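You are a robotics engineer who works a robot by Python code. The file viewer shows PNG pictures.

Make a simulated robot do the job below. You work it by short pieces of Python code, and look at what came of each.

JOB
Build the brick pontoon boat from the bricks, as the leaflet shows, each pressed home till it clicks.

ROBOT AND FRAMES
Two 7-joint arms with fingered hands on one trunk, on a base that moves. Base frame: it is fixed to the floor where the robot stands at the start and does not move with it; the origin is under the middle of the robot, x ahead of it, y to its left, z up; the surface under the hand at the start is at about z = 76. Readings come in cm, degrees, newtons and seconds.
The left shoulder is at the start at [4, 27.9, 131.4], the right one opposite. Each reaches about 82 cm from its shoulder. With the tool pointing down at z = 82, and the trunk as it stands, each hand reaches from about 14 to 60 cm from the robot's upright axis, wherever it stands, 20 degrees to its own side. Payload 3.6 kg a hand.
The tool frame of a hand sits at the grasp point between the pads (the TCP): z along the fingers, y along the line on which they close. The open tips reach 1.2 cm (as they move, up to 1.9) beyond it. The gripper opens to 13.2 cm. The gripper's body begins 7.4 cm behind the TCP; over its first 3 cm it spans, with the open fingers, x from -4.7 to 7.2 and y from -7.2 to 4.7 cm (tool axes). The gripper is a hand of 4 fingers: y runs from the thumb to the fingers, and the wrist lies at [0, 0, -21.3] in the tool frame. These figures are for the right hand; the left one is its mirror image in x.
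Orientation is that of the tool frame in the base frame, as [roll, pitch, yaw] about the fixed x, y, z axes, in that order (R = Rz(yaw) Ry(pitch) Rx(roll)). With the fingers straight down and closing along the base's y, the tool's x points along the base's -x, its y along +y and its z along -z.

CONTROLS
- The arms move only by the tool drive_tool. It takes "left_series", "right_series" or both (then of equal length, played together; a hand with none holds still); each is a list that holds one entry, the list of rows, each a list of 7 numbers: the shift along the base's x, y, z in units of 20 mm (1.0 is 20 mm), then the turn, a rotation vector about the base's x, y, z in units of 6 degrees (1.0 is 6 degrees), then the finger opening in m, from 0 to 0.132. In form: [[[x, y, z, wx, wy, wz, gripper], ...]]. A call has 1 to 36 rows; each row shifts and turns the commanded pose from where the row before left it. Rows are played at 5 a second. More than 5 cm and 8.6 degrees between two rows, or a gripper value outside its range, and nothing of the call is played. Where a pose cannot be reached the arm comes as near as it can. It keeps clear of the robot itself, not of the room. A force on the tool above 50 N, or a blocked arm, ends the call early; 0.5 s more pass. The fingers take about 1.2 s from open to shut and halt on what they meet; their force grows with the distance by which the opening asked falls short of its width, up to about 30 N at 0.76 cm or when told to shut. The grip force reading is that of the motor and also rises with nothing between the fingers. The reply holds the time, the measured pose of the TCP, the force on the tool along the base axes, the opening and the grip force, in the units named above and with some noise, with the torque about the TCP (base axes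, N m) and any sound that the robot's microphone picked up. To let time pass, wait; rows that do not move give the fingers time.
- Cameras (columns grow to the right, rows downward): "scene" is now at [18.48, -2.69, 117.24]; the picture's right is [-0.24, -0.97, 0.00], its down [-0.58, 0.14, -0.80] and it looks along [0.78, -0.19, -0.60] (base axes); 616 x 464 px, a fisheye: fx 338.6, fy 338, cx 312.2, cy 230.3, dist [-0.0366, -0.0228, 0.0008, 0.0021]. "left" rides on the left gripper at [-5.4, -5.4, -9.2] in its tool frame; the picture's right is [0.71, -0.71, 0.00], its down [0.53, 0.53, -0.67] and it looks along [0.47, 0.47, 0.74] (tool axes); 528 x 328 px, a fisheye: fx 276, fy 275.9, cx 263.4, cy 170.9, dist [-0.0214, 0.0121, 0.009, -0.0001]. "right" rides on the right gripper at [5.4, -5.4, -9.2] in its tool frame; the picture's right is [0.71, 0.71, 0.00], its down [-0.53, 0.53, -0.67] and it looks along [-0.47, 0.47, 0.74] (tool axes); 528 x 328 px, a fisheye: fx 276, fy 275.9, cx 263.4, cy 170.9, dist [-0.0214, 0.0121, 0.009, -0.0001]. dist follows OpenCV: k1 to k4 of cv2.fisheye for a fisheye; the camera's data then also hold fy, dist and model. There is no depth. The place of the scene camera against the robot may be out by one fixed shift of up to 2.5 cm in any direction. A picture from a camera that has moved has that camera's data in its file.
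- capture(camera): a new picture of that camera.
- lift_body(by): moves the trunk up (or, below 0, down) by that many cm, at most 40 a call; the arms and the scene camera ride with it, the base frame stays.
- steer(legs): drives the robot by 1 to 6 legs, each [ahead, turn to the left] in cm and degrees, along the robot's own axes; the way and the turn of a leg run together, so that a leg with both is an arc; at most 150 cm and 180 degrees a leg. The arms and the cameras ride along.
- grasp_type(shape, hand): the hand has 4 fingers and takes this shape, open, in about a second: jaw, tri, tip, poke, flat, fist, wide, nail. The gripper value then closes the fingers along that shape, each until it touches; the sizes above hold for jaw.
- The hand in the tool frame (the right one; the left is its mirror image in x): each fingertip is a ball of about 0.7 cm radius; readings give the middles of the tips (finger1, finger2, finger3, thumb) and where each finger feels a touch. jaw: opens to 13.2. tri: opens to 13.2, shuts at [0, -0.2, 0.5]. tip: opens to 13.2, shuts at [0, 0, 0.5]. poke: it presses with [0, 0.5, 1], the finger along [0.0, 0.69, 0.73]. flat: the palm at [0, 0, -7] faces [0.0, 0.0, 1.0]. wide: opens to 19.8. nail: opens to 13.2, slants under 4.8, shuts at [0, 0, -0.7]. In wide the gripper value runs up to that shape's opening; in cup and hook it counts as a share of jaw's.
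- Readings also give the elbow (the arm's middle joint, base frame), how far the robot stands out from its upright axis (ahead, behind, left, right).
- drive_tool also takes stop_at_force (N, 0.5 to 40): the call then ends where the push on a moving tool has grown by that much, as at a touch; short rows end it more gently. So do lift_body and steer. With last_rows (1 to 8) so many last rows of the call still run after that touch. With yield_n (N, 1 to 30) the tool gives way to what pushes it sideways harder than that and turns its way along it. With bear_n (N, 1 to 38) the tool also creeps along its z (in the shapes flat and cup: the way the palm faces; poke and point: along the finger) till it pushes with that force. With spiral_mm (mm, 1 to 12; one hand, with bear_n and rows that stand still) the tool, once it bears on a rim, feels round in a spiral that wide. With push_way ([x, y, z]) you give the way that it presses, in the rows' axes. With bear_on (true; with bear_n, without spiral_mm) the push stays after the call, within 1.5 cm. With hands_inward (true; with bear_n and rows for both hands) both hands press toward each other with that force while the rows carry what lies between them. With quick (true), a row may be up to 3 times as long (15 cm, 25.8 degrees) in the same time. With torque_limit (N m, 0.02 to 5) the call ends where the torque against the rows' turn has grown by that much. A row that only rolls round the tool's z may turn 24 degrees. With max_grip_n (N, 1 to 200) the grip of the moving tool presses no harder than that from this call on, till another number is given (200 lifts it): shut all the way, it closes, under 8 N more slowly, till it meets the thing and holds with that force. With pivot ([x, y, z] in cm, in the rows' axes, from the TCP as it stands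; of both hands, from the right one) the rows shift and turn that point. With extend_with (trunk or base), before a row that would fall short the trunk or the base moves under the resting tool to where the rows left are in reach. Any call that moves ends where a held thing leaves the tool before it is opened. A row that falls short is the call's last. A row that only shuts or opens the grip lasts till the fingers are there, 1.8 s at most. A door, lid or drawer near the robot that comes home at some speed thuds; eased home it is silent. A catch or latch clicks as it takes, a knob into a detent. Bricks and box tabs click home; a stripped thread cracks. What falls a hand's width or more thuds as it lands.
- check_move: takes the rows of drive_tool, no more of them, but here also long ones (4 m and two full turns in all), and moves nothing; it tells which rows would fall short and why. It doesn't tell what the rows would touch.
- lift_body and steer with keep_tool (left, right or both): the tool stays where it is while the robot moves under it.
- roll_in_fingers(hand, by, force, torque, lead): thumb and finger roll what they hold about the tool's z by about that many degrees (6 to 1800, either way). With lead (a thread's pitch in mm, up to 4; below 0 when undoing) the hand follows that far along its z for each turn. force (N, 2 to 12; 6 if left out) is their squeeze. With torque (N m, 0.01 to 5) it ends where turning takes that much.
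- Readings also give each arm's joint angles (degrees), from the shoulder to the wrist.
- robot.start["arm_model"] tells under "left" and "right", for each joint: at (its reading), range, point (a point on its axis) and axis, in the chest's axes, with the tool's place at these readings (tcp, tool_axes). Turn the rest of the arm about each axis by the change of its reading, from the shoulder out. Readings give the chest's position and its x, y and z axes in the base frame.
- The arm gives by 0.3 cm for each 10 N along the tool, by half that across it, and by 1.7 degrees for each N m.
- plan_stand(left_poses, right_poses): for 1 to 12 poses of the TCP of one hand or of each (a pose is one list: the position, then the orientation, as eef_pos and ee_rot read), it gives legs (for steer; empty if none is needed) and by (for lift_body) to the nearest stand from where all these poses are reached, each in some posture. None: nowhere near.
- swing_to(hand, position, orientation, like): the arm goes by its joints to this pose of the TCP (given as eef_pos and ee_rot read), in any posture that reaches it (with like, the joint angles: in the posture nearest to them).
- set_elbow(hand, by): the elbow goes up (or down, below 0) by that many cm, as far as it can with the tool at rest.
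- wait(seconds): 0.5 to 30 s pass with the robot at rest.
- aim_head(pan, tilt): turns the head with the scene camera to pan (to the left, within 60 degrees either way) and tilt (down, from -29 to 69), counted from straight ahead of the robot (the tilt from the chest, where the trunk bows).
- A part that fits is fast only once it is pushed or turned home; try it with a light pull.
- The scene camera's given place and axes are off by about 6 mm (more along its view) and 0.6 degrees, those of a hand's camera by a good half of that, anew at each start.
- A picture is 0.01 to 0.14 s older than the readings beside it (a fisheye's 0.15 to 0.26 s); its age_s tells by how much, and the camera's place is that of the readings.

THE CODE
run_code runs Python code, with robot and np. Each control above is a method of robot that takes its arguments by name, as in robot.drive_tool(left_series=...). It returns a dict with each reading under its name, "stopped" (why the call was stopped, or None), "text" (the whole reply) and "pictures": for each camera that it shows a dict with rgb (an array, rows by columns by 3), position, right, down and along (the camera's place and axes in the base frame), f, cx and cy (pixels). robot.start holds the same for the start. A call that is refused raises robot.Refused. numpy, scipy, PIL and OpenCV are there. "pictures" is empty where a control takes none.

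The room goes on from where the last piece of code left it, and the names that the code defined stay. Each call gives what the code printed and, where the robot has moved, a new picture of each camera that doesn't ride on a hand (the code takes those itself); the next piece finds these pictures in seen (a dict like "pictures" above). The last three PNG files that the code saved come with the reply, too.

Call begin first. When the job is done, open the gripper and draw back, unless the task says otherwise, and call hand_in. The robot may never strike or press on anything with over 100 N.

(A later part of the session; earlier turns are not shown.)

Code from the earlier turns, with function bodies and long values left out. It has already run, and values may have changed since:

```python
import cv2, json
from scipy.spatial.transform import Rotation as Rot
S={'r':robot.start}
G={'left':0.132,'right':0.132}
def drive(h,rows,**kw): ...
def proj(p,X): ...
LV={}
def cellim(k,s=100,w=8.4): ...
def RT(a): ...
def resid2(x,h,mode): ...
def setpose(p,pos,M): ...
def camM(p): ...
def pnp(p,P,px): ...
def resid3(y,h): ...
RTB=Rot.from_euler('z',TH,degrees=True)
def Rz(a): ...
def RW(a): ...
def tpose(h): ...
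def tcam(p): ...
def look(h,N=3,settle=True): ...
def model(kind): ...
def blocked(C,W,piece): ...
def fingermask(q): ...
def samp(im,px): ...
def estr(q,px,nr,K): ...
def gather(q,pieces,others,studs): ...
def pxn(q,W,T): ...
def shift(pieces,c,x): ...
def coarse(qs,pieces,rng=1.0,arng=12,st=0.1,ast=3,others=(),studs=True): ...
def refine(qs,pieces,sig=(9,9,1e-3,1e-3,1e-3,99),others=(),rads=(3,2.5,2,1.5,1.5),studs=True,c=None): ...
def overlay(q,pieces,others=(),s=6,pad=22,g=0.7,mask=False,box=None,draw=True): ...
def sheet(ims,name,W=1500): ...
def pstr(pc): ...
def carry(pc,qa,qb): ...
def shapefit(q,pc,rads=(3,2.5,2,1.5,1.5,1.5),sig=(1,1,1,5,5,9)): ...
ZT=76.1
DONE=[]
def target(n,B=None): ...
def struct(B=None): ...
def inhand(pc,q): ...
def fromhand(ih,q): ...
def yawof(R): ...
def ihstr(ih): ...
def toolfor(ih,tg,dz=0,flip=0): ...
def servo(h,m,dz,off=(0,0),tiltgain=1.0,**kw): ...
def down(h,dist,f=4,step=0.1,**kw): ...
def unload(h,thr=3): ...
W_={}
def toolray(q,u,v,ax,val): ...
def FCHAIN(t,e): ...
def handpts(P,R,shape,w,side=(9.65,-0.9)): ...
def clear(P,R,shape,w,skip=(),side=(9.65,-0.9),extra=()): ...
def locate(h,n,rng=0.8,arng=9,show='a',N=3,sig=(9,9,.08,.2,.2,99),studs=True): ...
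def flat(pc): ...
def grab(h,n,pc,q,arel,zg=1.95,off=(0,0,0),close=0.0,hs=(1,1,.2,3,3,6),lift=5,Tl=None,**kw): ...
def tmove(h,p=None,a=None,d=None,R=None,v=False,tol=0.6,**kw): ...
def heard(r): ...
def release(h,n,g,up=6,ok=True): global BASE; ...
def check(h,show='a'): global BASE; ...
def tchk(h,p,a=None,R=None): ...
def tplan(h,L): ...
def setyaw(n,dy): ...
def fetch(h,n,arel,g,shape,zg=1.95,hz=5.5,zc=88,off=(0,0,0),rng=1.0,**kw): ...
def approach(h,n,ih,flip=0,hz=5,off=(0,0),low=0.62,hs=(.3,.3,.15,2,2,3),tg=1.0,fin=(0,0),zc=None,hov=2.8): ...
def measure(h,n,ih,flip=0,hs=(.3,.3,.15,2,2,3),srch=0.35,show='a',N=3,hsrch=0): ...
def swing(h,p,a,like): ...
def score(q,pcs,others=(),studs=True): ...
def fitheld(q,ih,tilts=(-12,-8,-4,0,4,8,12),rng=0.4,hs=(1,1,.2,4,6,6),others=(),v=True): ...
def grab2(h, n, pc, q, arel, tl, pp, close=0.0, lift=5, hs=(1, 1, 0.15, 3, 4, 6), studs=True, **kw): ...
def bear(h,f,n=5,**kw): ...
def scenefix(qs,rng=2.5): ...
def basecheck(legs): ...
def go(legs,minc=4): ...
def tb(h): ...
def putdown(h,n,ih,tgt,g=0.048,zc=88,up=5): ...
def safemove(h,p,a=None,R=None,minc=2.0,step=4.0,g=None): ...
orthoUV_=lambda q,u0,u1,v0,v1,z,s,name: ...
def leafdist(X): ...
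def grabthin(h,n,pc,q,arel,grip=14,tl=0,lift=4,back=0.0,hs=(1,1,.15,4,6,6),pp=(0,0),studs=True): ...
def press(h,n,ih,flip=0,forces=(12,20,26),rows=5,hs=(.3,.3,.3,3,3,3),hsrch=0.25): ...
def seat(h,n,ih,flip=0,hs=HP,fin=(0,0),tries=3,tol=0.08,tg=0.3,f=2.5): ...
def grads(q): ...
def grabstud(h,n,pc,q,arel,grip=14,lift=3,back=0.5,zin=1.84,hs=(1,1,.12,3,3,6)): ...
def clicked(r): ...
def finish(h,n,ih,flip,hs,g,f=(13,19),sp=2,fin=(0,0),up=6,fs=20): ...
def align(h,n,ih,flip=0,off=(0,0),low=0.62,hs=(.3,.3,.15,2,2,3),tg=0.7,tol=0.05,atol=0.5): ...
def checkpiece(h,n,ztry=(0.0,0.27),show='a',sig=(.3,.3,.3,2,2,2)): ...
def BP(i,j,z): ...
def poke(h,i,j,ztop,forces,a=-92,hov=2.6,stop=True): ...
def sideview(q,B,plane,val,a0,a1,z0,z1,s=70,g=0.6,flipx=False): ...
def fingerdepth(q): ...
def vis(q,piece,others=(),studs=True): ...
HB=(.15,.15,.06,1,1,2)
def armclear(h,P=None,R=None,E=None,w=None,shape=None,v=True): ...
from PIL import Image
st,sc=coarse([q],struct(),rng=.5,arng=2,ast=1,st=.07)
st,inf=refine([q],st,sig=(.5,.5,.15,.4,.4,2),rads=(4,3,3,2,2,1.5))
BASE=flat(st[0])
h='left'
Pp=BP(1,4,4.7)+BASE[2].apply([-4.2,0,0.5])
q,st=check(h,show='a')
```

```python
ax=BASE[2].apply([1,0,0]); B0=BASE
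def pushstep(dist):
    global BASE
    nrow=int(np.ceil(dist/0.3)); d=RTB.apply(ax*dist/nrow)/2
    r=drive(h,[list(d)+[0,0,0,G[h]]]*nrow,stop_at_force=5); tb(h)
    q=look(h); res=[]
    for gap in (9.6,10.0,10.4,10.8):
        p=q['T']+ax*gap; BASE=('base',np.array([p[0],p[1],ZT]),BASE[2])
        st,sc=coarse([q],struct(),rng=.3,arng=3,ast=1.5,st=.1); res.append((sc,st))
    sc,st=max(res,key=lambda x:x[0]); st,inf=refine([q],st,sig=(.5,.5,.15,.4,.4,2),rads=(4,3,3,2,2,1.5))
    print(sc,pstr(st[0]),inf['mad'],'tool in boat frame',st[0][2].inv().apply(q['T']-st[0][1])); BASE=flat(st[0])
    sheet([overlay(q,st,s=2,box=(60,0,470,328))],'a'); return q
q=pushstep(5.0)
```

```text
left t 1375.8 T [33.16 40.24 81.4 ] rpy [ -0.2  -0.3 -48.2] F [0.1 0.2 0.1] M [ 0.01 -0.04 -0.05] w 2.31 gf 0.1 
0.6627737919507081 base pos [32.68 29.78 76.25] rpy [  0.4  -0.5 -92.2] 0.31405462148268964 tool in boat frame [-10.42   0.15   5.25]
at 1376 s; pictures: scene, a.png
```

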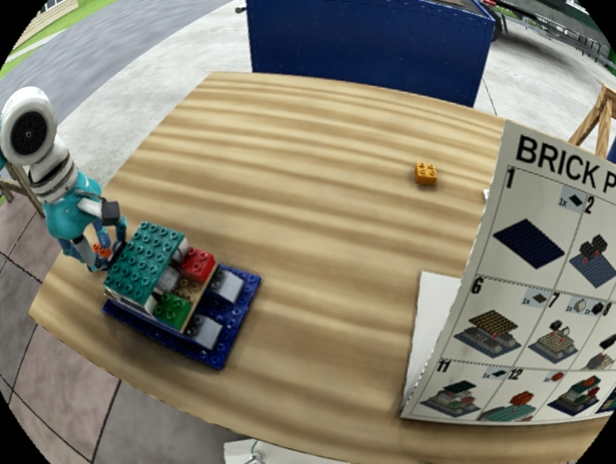

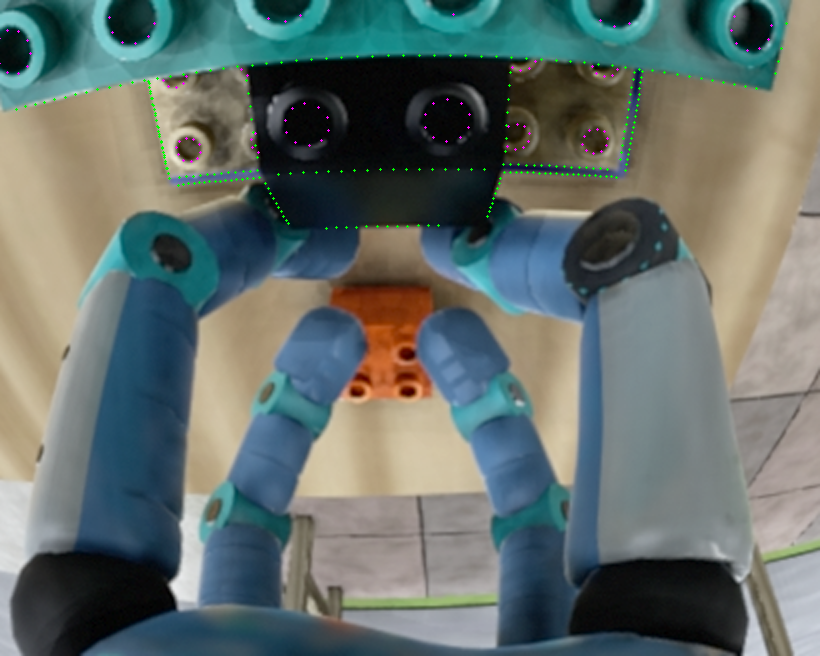

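```python
ax=RTB.inv().apply(RTB.apply(np.array([-0.09,-1,0]))); ax/=np.linalg.norm(ax)
q=pushstep(4.2)
tmove(h,d=list(-ax*3),step=1.0); tmove(h,d=[0,0,8],step=2)
q,st=check(h,show='a')
```

```text
left t 1377.1 T [33.09 40.12 81.37] rpy [ -0.2  -0.4 -48.2] F [-0.2  0.6  0.8] M [ 0.02 -0.01  0.02] w 2.25 gf 0.1 STOP: stopped in row 2 (left hand): the held thing left the tool; the commanded pose is now the measured o
0.6643467942399378 base pos [32.54 29.48 76.27] rpy [  0.4  -0.5 -92.1] 0.3239111774853245 tool in boat frame [-10.61   0.24   5.21]
base pos [32.72 29.55 76.12] rpy [  0.    0.  -92.1] mad 0.12
at 1381 s; pictures: scene, a.png
```

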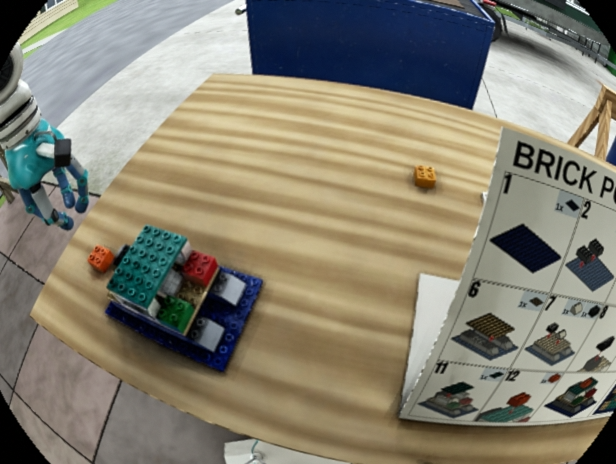

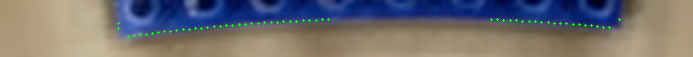

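```python
Pp=BP(1,4,4.7)+BASE[2].apply([-3.8,0,0.5]); tmove(h,[Pp[0],Pp[1],88],a=-48.5); tmove(h,Pp,step=1.2,stop_at_force=4,v=True)
ax=np.array([-0.08,-1,0]); ax/=np.linalg.norm(ax)
q=pushstep(1.35+4.0)
print(BASE[1])
```

```text
left t 1384.4 T [32.9  41.35 81.3 ] rpy [ -0.2   0.  -48.5] F [ 0.1 -0.1 -0.4] M [0.04 0.04 0.  ] w 2.24 gf 0.0 
left t 1388.4 T [32.69 35.99 81.06] rpy [ -0.2   0.  -48.5] F [0.2 1.2 0.2] M [-0.03  0.01  0.02] w 2.24 gf 0.1 
0.531805076769538 base pos [32.34 25.58 76.15] rpy [  0.4  -0.5 -91.2] 0.38990213594950024 tool in boat frame [-10.38   0.16   4.99]
[32.34 25.58 76.1 ]
at 1389 s; pictures: scene, a.png
```

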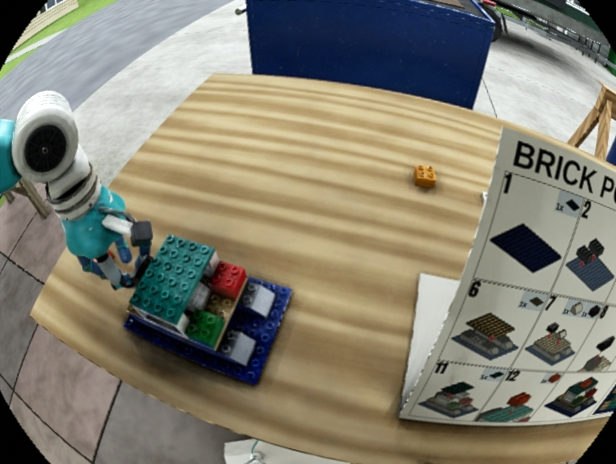

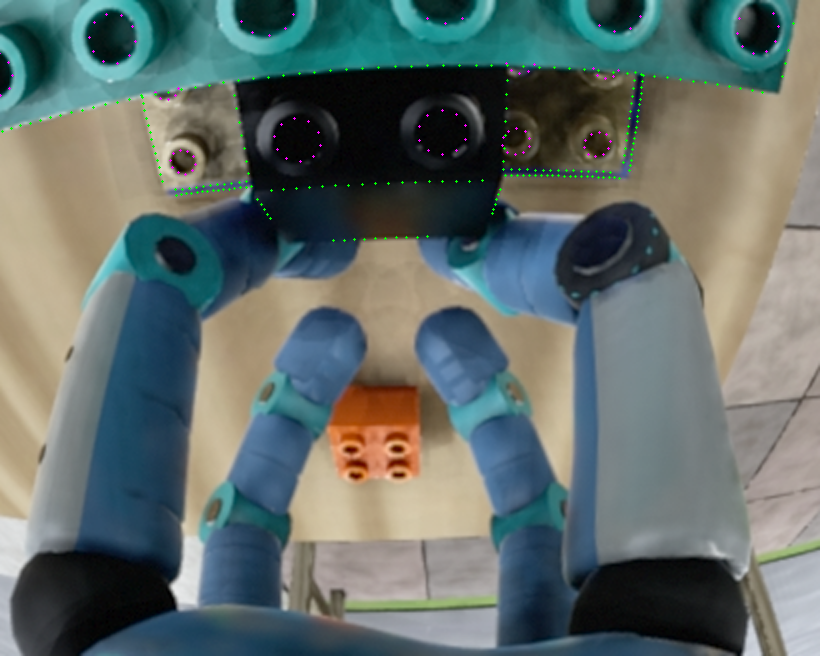

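```python
goal=tpose(h)[0]-ax*3.5
for k in range(3):
    r=tmove(h,goal,step=0.8)
    if not r['stopped']: break
tmove(h,d=[0,0,7],step=2)
n='org'; print(pstr(W_[n]))
q,pc=fetch(h,n,0,0.048,'jaw',zc=88); print(S['r']['left_joint angles'])
```

```text
b22 pos [33.82 45.22 76.1 ] rpy [ 0.   0.  -1.8]
clear [('table', 0.73)]
org b22 pos [33.77 45.09 76.16] rpy [ 0.  -0.  -2.1] sc 0.79 n 184 mad 0.23
[47.6, 31.9, -65.0, 70.1, -120.6, 73.1, -77.1]
at 1395 s; pictures: scene, b.png
```

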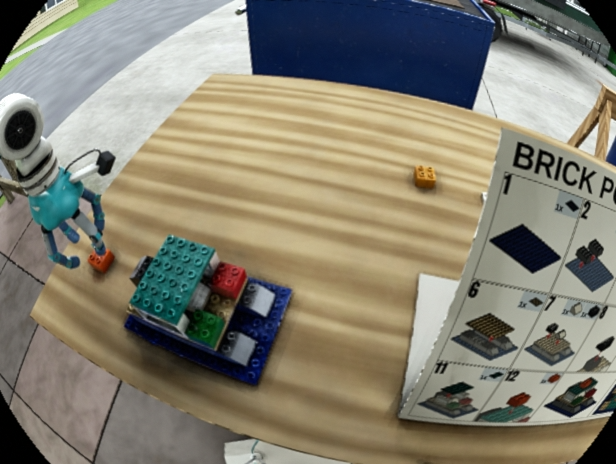

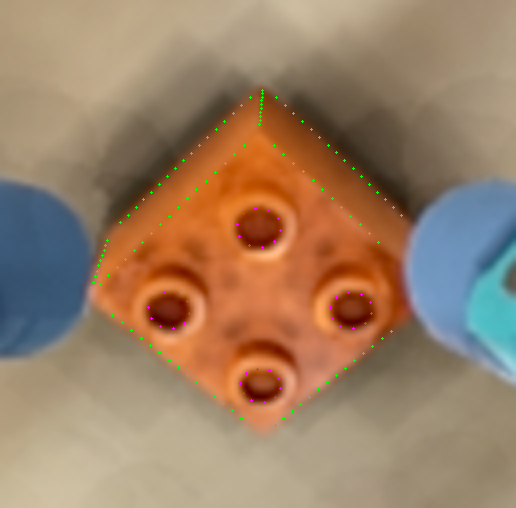

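```python
IH=grab2(h,n,flat(pc),q,0,0,[0,0,1.52],lift=6)
print(ihstr(IH)); tb(h)
if S['r']['left_finger_force']>10:
    del W_['org']
    m=approach(h,'org',IH,flip=90,hz=4,off=(0,0),zc=90.5,hs=HB,hov=2.5); IH=m['ih']; tb(h); print(S['r']['left_joint angles'])
```

```text
org b22 pos [33.77 45.05 76.2 ] rpy [ 0.  -0.1 -1.7] sc 0.88 n 208 mad 0.25
grasp offset [-0.03  0.12 -0.18]
org b22 pos [33.69 45.12 76.15] rpy [ 0.  -0.  -1.9] sc 0.86 n 207 mad 0.22
grasp offset [-0.   -0.04  0.06]
left t 1400.2 T [33.7  45.18 78.07] rpy [-0.1 -0.2 -1.7] F [-0.1  0.1  0. ] M [ 0.02 -0.04  0.02] w 2.85 gf 29.9 
[[-1.81, -0.03, 0.48], [0.01, 1.95, 0.49], [2.13, -0.01, 0.56], [0.02, -2.05, 0.51]]
left t 1402.0 T [33.85 45.22 84.2 ] rpy [-0.3  0.2 -1.8] F [-0.6 -0.1  0.4] M [-0.03  0.03  0.03] w 2.89 gf 30.7 
before inhand [ 0.01 -0.04  1.91] rpy [ 0.1  0.2 -0.2]
  t 5 sc 0.893 mad 0.27 n 109 inhand [ 0.31 -0.01  1.81] rpy [ 0.1  0.5 -0.1]
  t 0 sc 0.892 mad 0.28 n 109 inhand [ 0.3  -0.01  1.81] rpy [ 0.2  0.3 -0.3]
  t -5 sc 0.890 mad 0.30 n 108 inhand [ 0.29 -0.01  1.81] rpy [ 0.3 -0.  -0.4]
[[-1.71, 0.01, 0.41], [0.0, 1.89, 0.44], [2.06, 0.0, 0.37], [0.01, -1.88, 0.4]]
inhand [ 0.31 -0.01  1.81] rpy [ 0.1  0.5 -0.1]
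left t 1402.5 T [33.87 45.21 84.17] rpy [-0.2  0.2 -1.8] F [ 0.5 -0.6  0. ] M [ 0.05 -0.01 -0.01] w 2.89 gf 30.1 
err [-0.24  0.2   2.27] rot [0.2 0.  0.1] | base [32.25 25.34 76.18] [  0.4  -0.  -91.4] n 1176 0.40 | held 111 0.36 inhand [ 0.28 -0.01  1.78] rpy [-0.   0.2 -0.1]
err [-0.02  0.06  0.81] rot [ 0.7  0.1 -0. ] | base [32.28 25.39 76.34] [  0.1  -0.1 -91.3] n 1095 0.33 | held 111 0.29 inhand [ 0.27 -0.02  1.76] rpy [-0.   0.  -0.2]
err [ 0.   -0.01  0.66] rot [ 0.3 -0.1 -0. ] | base [32.26 25.57 76.19] [  0.   -0.  -91.2] n 1068 0.32 | held 112 0.31 inhand [ 0.28 -0.05  1.75] rpy [ 0.   0.  -0.2]
left t 1409.0 T [32.56 27.21 86.93] rpy [-0.1 -0.3 -1.2] F [ 0.3  0.5 -0.8] M [ 0.02 -0.   -0.01] w 2.89 gf 29.7 
[48.9, 21.6, -68.7, 91.7, -127.5, 87.4, -47.4]
at 1409 s; pictures: scene, b.png, a.png
```

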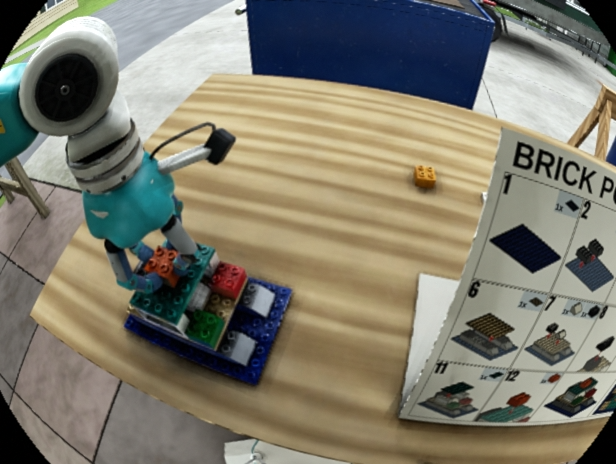

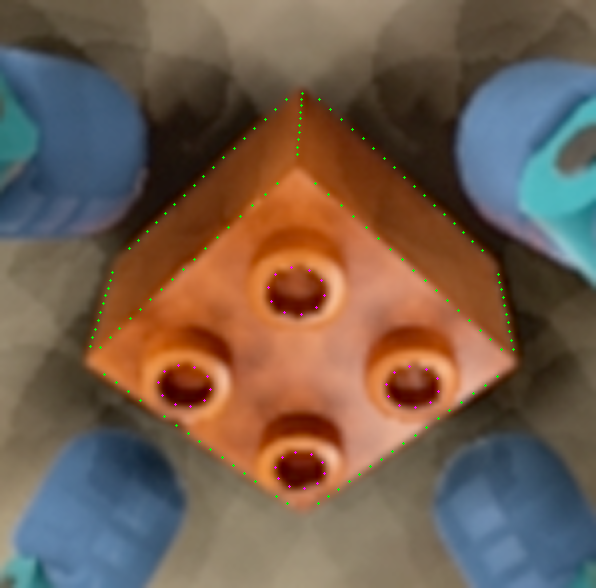

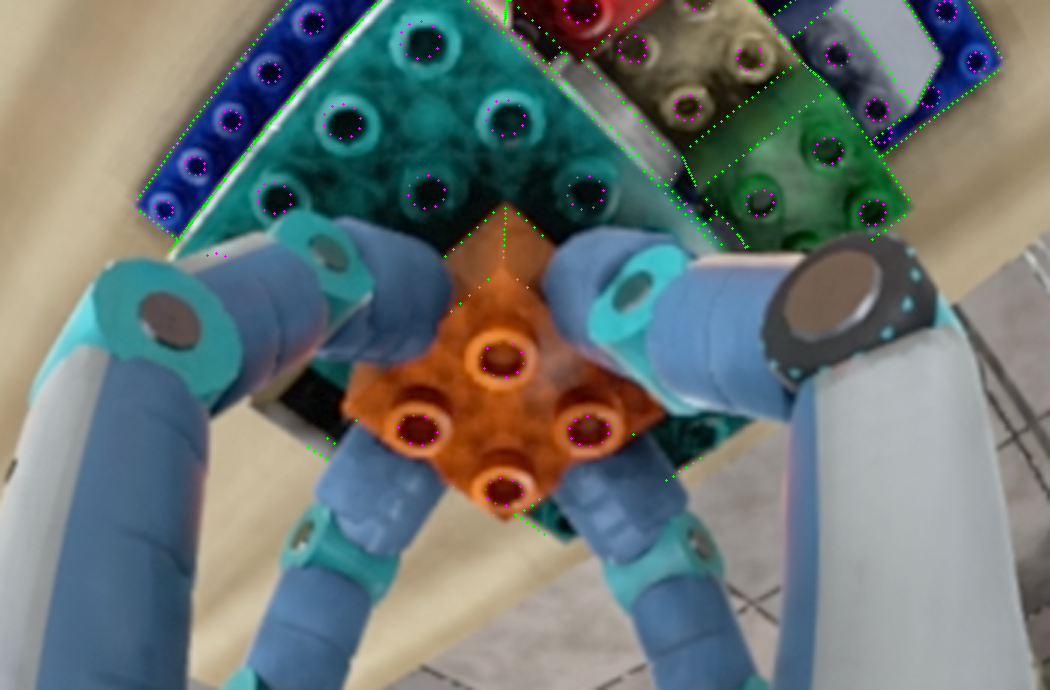

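```python
ok,m=finish(h,'org',IH,90,HB,0.043,f=(14,19),up=6)
print(ok,DONE)
```

```text
left t 1410.8 T [32.45 27.06 86.55] rpy [-0.1 -0.4 -1.2] F [0.7 1.3 1.6] M [ 0.02 -0.02 -0.02] w 2.89 gf 29.6 STOP: stopped in row 6 (left hand): the force on the tool changed by as much as was asked; the commanded p
err [ 0.   -0.07  0.28] rot [-0.1  0.1  0.1] | base [32.27 25.43 76.2 ] [  0.3  -0.  -91.5] n 1109 0.37 | held 113 0.30 inhand [ 0.27 -0.03  1.75] rpy [ 0.1  0.1 -0.1]
err [0.02 0.01 0.53] rot [0.3 0.  0. ] | base [32.29 25.4  76.25] [ -0.    0.  -91.3] n 1065 0.32 | held 110 0.30 inhand [ 0.27 -0.03  1.74] rpy [ 0.1  0.  -0.1]
left t 1413.8 T [32.65 27.07 86.58] rpy [-0.1 -0.4 -1.2] F [0.5 0.4 1.8] M [ 0.03 -0.01  0.  ] w 2.89 gf 30.0 STOP: stopped in row 5 (left hand): the force on the tool changed by as much as was asked; the commanded p
err [-0.02  0.01  0.36] rot [ 0.2  0.1 -0.1] | base [32.28 25.45 76.16] [ -0.2   0.1 -91.2] n 1042 0.31 | held 114 0.33 inhand [ 0.3  -0.02  1.73] rpy [ 0.2  0.1 -0.2]
left t 1415.8 T [32.67 27.03 86.64] rpy [ 0.  -0.4 -1.2] F [-0.9  2.2 13.7] M [0.02 0.04 0.  ] w 2.94 gf 29.7 
    touch [1, 1, 1, 1]
left t 1416.9 T [32.69 27.02 86.61] rpy [ 0.  -0.4 -1.2] F [-2.3  2.3 19.5] M [ 0.06  0.06 -0.05] w 2.95 gf 29.3 
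    touch [1, 1, 1, 1]
err [-0.02  0.14  0.4 ] rot [-0.9  0.9 -0.2] | base [32.34 25.37 76.23] [  0.8  -0.2 -91.3] n 1141 0.37 | held 113 0.27 inhand [ 0.29 -0.02  1.67] rpy [ 0.8  0.6 -0.3]
left t 1423.3 T [32.78 27.2  86.3 ] rpy [-0.1 -0.2 -1.5] F [-0.2  0.1  3.5] M [ 0.02 -0.01  0.  ] w 2.95 gf 30.2 STOP: stopped in row 5 (left hand): it sank and bears again, or is held from two sides; the commanded pose
   > the left tool went since the first touch: [0.2, 0.1, -0.39]
   > heard: click
    touch [1, 1, 1, 1]
err [-0.02 -0.05 -0.01] rot [-0.1  1.1 -0.7] | base [32.6  25.53 76.3 ] [  0.3  -0.2 -91.5] n 1121 0.36 | held 118 0.26 inhand [ 0.25 -0.01  1.69] rpy [ 1.2  0.  -0.6]
left t 1425.9 T [32.8  27.17 86.32] rpy [-0.2 -0.2 -1.6] F [ 1.   0.7 -0.2] M [ 0.05 -0.06 -0.04] w 2.94 gf 30.4 
left t 1427.0 T [32.78 27.16 86.32] rpy [-0.2 -0.1 -1.6] F [-0.4 -0.2  0.6] M [-0.    0.01 -0.02] w 4.37 gf 0.0 
base pos [32.67 25.54 76.17] rpy [  0.6  -0.1 -91.4] mad 0.33
BASE updated
True ['g1', 'g2', 'g3', 'g4', 's1', 's2', 'p4', 'p3', 'p1', 'p2', 'tan', 'wsl', 'blk', 'bsl', 'grn', 'red', 'w1', 'w2', 'teal', 'org']
at 1429 s; pictures: scene, a.png
```

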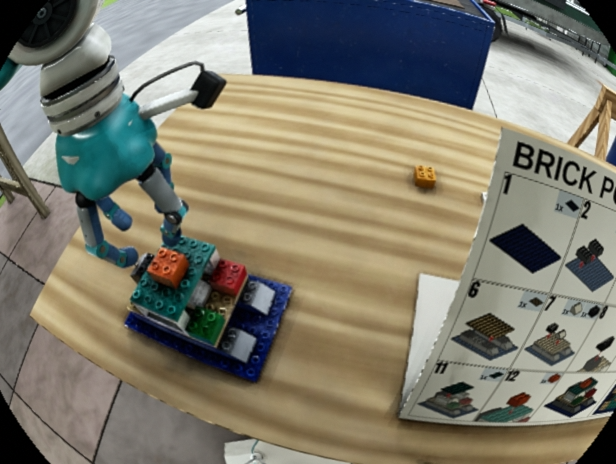

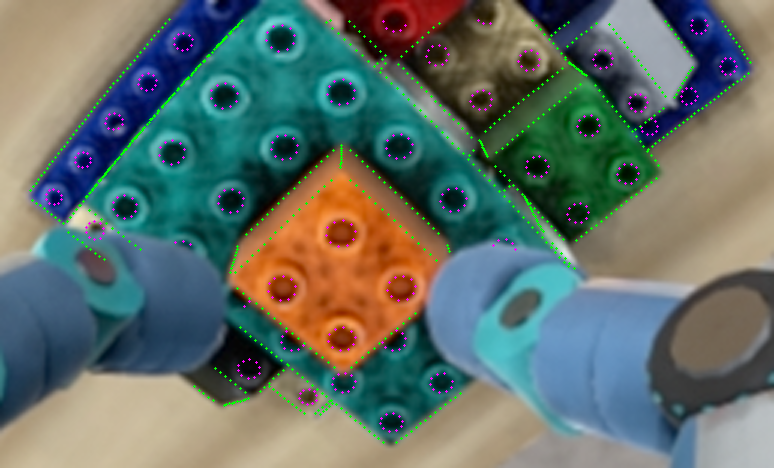

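```python
def viewpose(az,dep,dist,zc,c=None):
    c=BP(5,4,0) if c is None else c
    dv=np.array([np.cos(np.radians(az)),np.sin(np.radians(az)),0]); C=c-dv*dist; C[2]=zc
    a=(az-135+180)%360-180
    R=Rot.from_rotvec(np.cross(dv,[0,0,1])*np.radians(48-dep))*RW(a)
    T=C-R.apply([-5.4,-5.4,-9.2]); return T,R,a
tmove(h,[33,40,97],g=0.125)
for az,dist in ((-90,27),(-45,26),(-120,26),(-20,25)):
    T,R,a=viewpose(az,20,dist,86.5); print(az,a,np.round(R.apply([.47,.47,.74]),2),clear(T,R,'jaw',12.5)); tchk(h,T,R=R)
```

```text
-90 135 [-0.   -0.93 -0.34] [('table', 2.39)]
left [32.7 43.1 82. ] every row is in reach
-45 -180 [ 0.66 -0.66 -0.34] [('table', 2.39)]
left [22.1 37.7 82. ] every row is in reach
-120 105 [-0.47 -0.81 -0.34] [('table', 2.39)]
left [40.2 40.1 82. ] left hand would fall short: row 8, 9, 10 (row 8: the arm is stretched; short by 0.6 cm and 3.0 degrees; the last pose is in reach with the trunk moved by -10.0 cm; with extend_with the robot looks for a place from which the rows are in reach)
-20 -155 [ 0.88 -0.32 -0.34] [('table', 2.39)]
left [19.6 31.9 82. ] left hand would fall short: row 13 (row 13: joint 5, 7 at its end (1 is at the shoulder); short by 0.5 cm and 3.0 degrees; another posture of the arm reaches the last pose; with extend_with the robot looks for a place from which the rows are in reach)
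at 1430 s; pictures: scene
```

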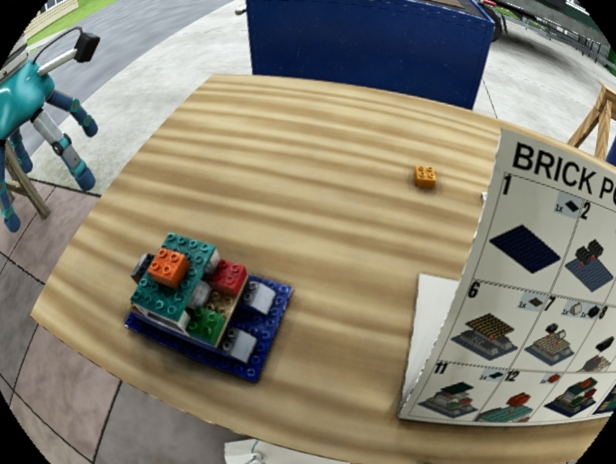

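```python
def shotview(az,dist,name,dep=20,zc=86.5):
    T,R,a=viewpose(az,dep,dist,zc)
    P0,_=tpose(h)
    if P0[2]<95: tmove(h,[P0[0],P0[1],96])
    tmove(h,[T[0],T[1],96],R=R); r=tmove(h,T,step=2.0,stop_at_force=5); tb(h)
    q=look(h,5)
    st,_=coarse([q],struct(),rng=.5,arng=1,ast=1,st=.1); st,inf=refine([q],st,sig=(.5,.5,.3,.8,.8,2),rads=(4,3,3,2,2,1.5)); print(pstr(st[0]),'mad %.2f'%inf['mad'])
    pts=proj(q,np.array([BP(i,j,z) for i in (0,12) for j in (0,8) for z in (0,)]+[BP(5,4,11)]))
    x0,y0=np.maximum(pts.min(0)-15,0).astype(int); x1,y1=np.minimum(pts.max(0)+15,[528,328]).astype(int)
    im=(255*(q['rgb'][y0:y1,x0:x1]/255.)**0.65).astype(np.uint8)[::-1,::-1]
    Image.fromarray(im).resize((im.shape[1]*6,im.shape[0]*6),Image.BICUBIC).save(name+'.png')
    return q,st
qa,sa=shotview(-90,28,'a')
qb,sb=shotview(-45,27,'b')
```

```text
left t 1440.8 T [32.63 44.01 81.92] rpy [ 20.8  19.1 138.6] F [-0.8 -0.4 -0.3] M [-0.02 -0.02  0.01] w 12.56 gf 0.1 
base pos [32.57 25.69 75.9 ] rpy [ -0.5   0.6 -91.8] mad 0.41
left t 1451.3 T [21.54 38.49 81.89] rpy [  20.6   19.6 -176.1] F [0.2 0.4 0.8] M [0.01 0.01 0.02] w 12.56 gf 0.0 
base pos [32.44 25.57 76.09] rpy [ -0.8   0.1 -91.6] mad 0.39
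at 1452 s; pictures: scene, a.png, b.png
```

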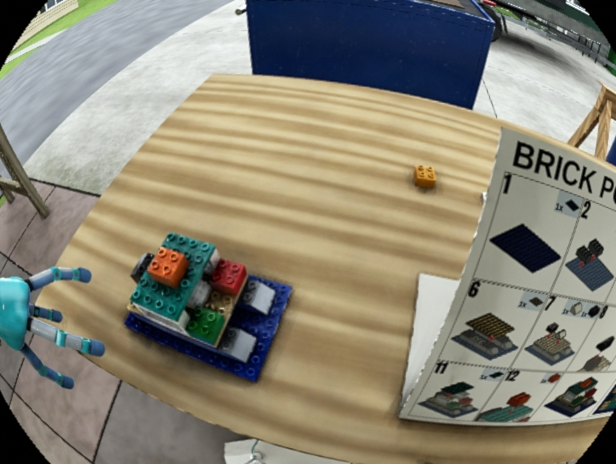

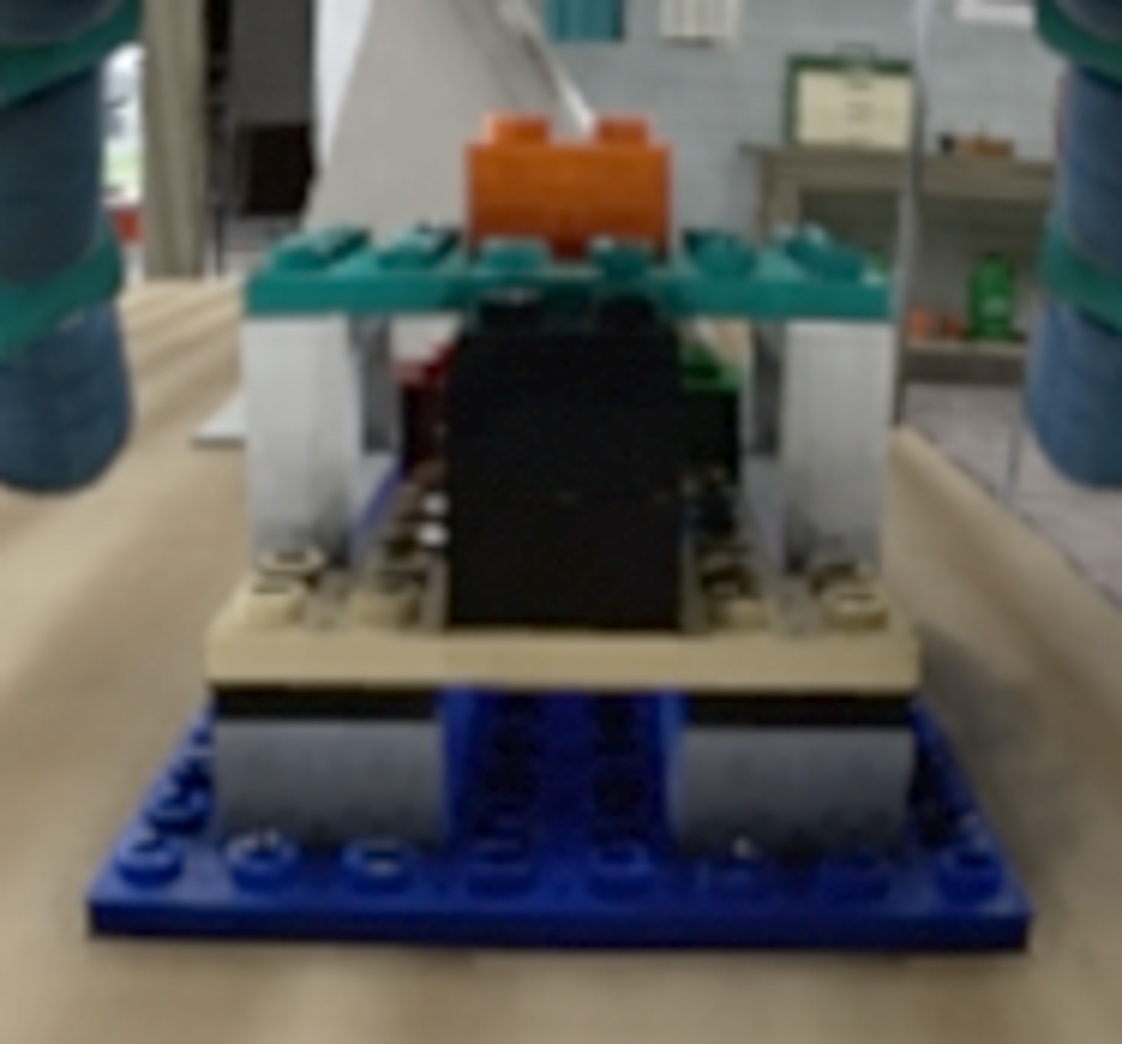

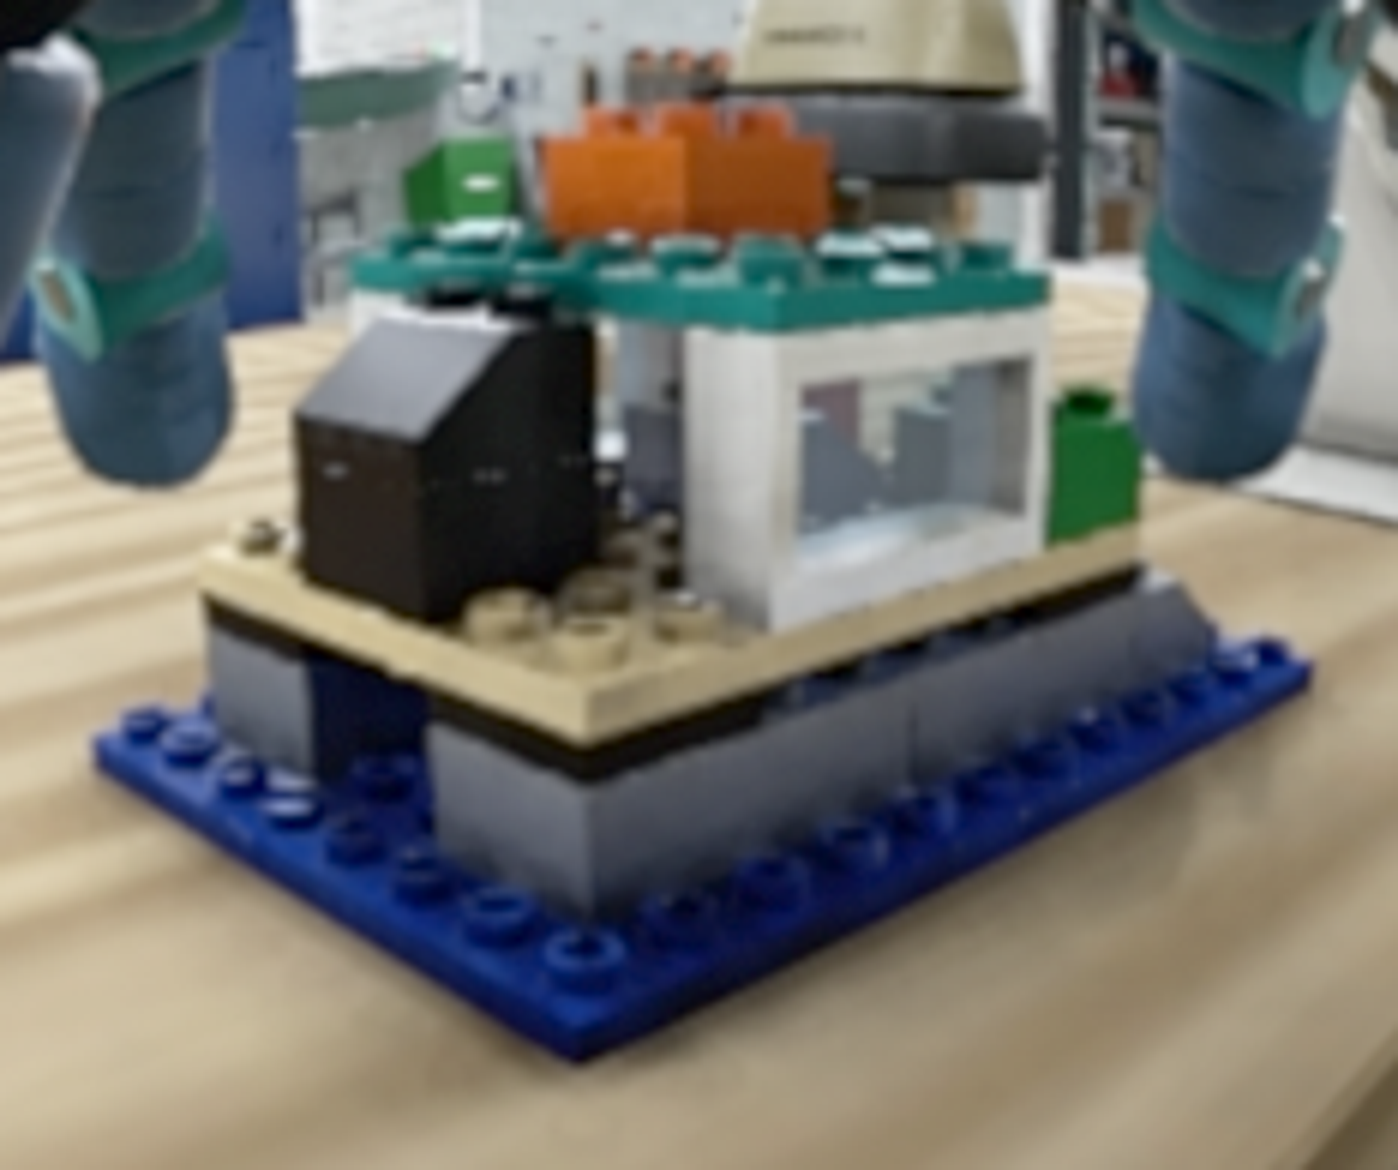

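```python
P0,_=tpose(h); tmove(h,[P0[0],P0[1],98])
ims=[overlay(qa,sa,s=5,pad=6)[::-1,::-1] if isinstance(overlay(qa,sa,s=5,pad=6),np.ndarray) else overlay(qa,sa,s=5,pad=6).rotate(180)]
o=overlay(qb,sb,s=5,pad=6); ims.append(o[::-1,::-1] if isinstance(o,np.ndarray) else o.rotate(180))
sheet(ims,'a',W=2200)
row=[]
for k in (7,8,13,14):
    im=LV[k]['rgb']; c=(255*(im[70:270,150:380]/255.)**0.7).astype(np.uint8); row.append(cv2.resize(c,None,fx=3.5,fy=3.5,interpolation=cv2.INTER_CUBIC))
Image.fromarray(np.vstack([np.hstack(row[:2]),np.hstack(row[2:])])).save('b.png')
```

```text
(k, s=100, w=8.4)
at 1453 s; pictures: scene, a.png, b.png
```

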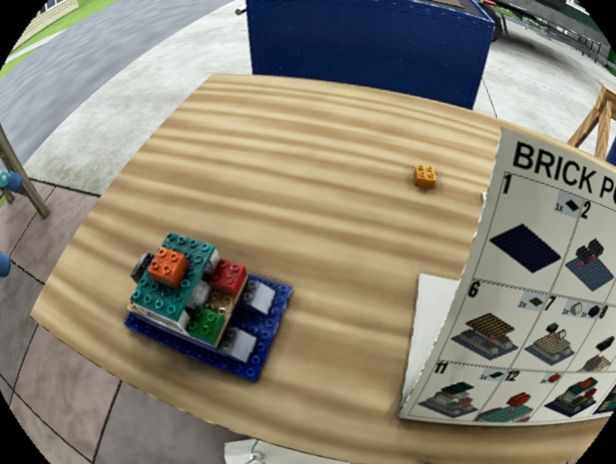

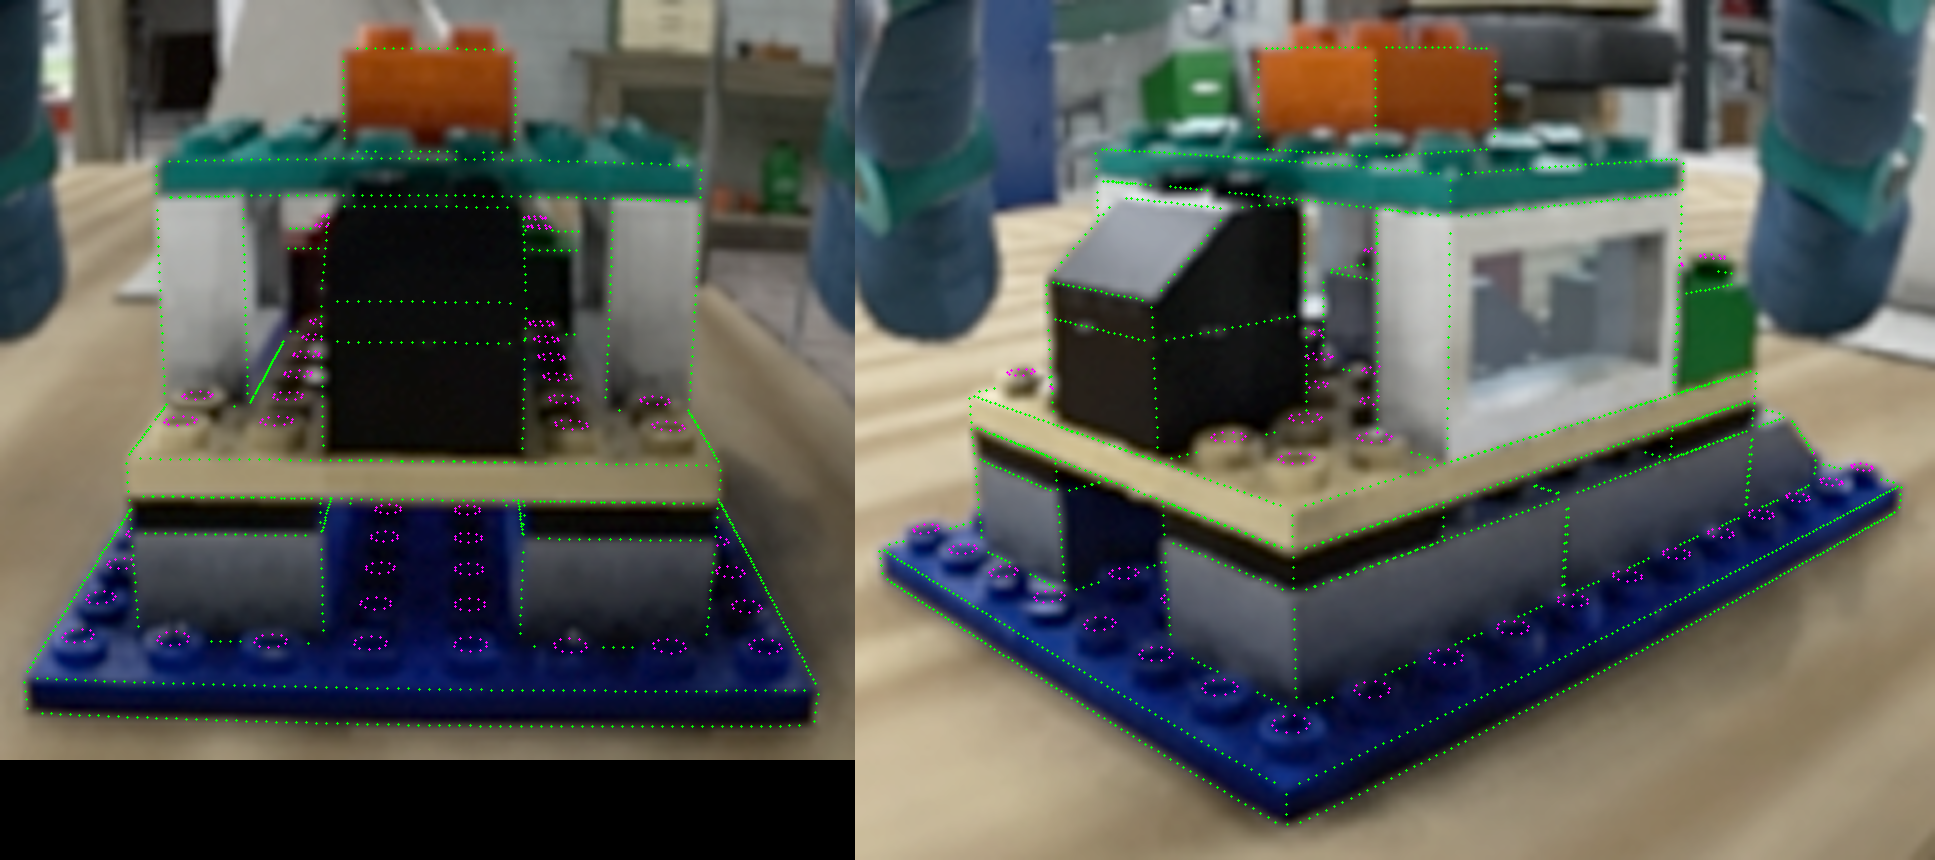

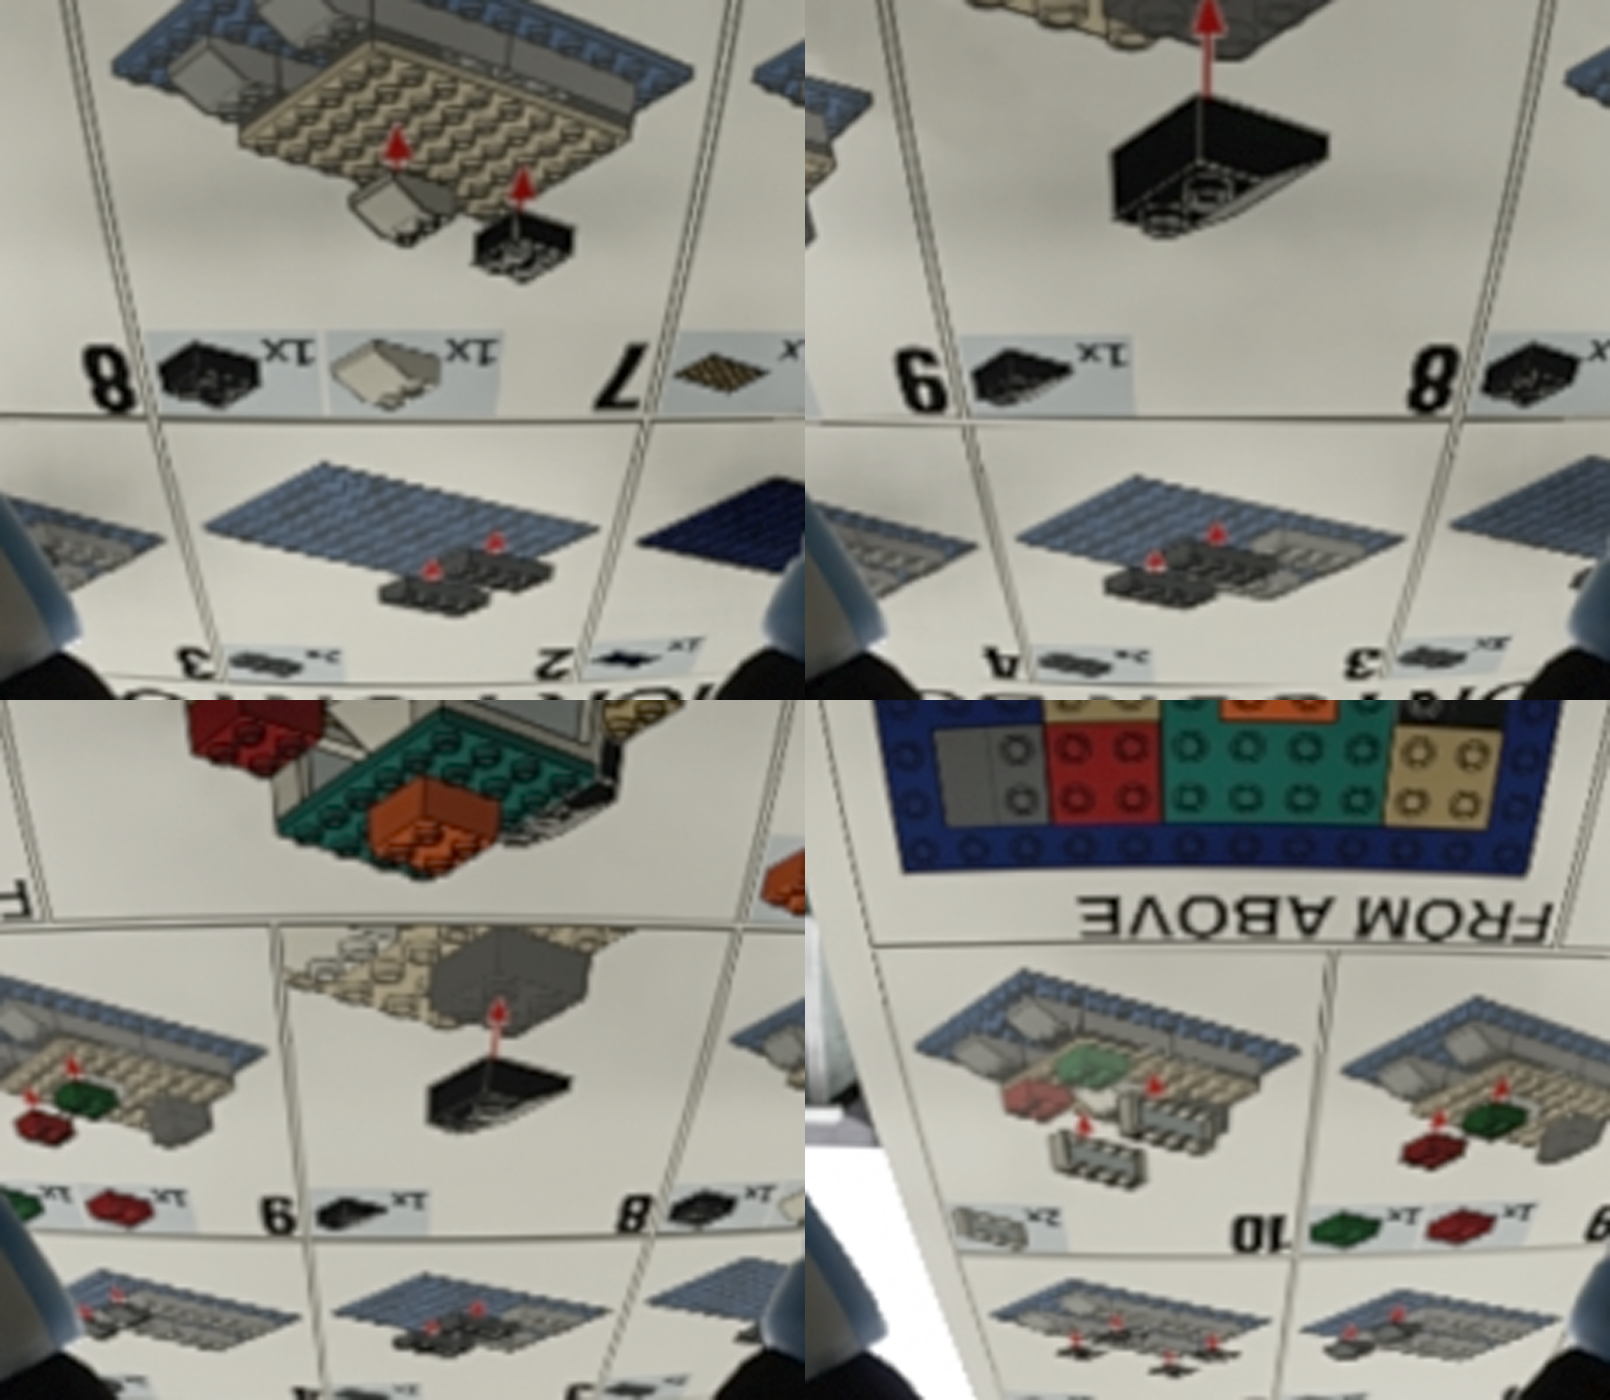

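```python
safemove('right',[46,-10,116],a=-10,g=0.10)
qr=look('right')
for k in ('yel','wpl'):
    pc,sc=coarse([qr],[W_[k]],rng=1.5,arng=9,ast=3,st=0.15,studs=False); print(k,pstr(W_[k]),'->',pstr(pc[0]),sc,proj(qr,W_[k][1][None]))
Image.fromarray(qr['rgb'].astype(np.uint8)).resize((1056,656),Image.BICUBIC).save('raw.png')
def arr(x): return np.array(x)
qs=robot.capture(camera='scene'); qs=qs['pictures']['scene'] if 'pictures' in qs else qs
c=cv2.resize((255*(qs['rgb'][215:395,110:310]/255.)**0.8).astype(np.uint8),None,fx=3.5,fy=3.5,interpolation=cv2.INTER_CUBIC)
sheet([cellim(7,s=65),cellim(13,s=65),cellim(14,s=65),c],'a',W=1500)
```

```text
leaflet clearance {'fingers': 12.5, 'palm': 17.5, 'wrist': 29.4, 'cam': 21.8, 'fore': 29.3} elbow [ 45.28 -38.88 136.11]
yel b22 pos [62.98  1.2  76.1 ] rpy [-0.  -0.   4.3] -> b22 pos [62.98  0.75 76.1 ] rpy [-0.  -0.  10.3] 0.8145692111509931 [[259.8  110.54]]
wpl p22 pos [ 62.49 -11.53  76.1 ] rpy [ 0.   0.  11.7] -> p22 pos [ 62.19 -11.68  76.1 ] rpy [0.  0.  8.7] 0.9849573820155908 [[207.63  77.03]]
at 1456 s; pictures: scene, raw.png, a.png
```

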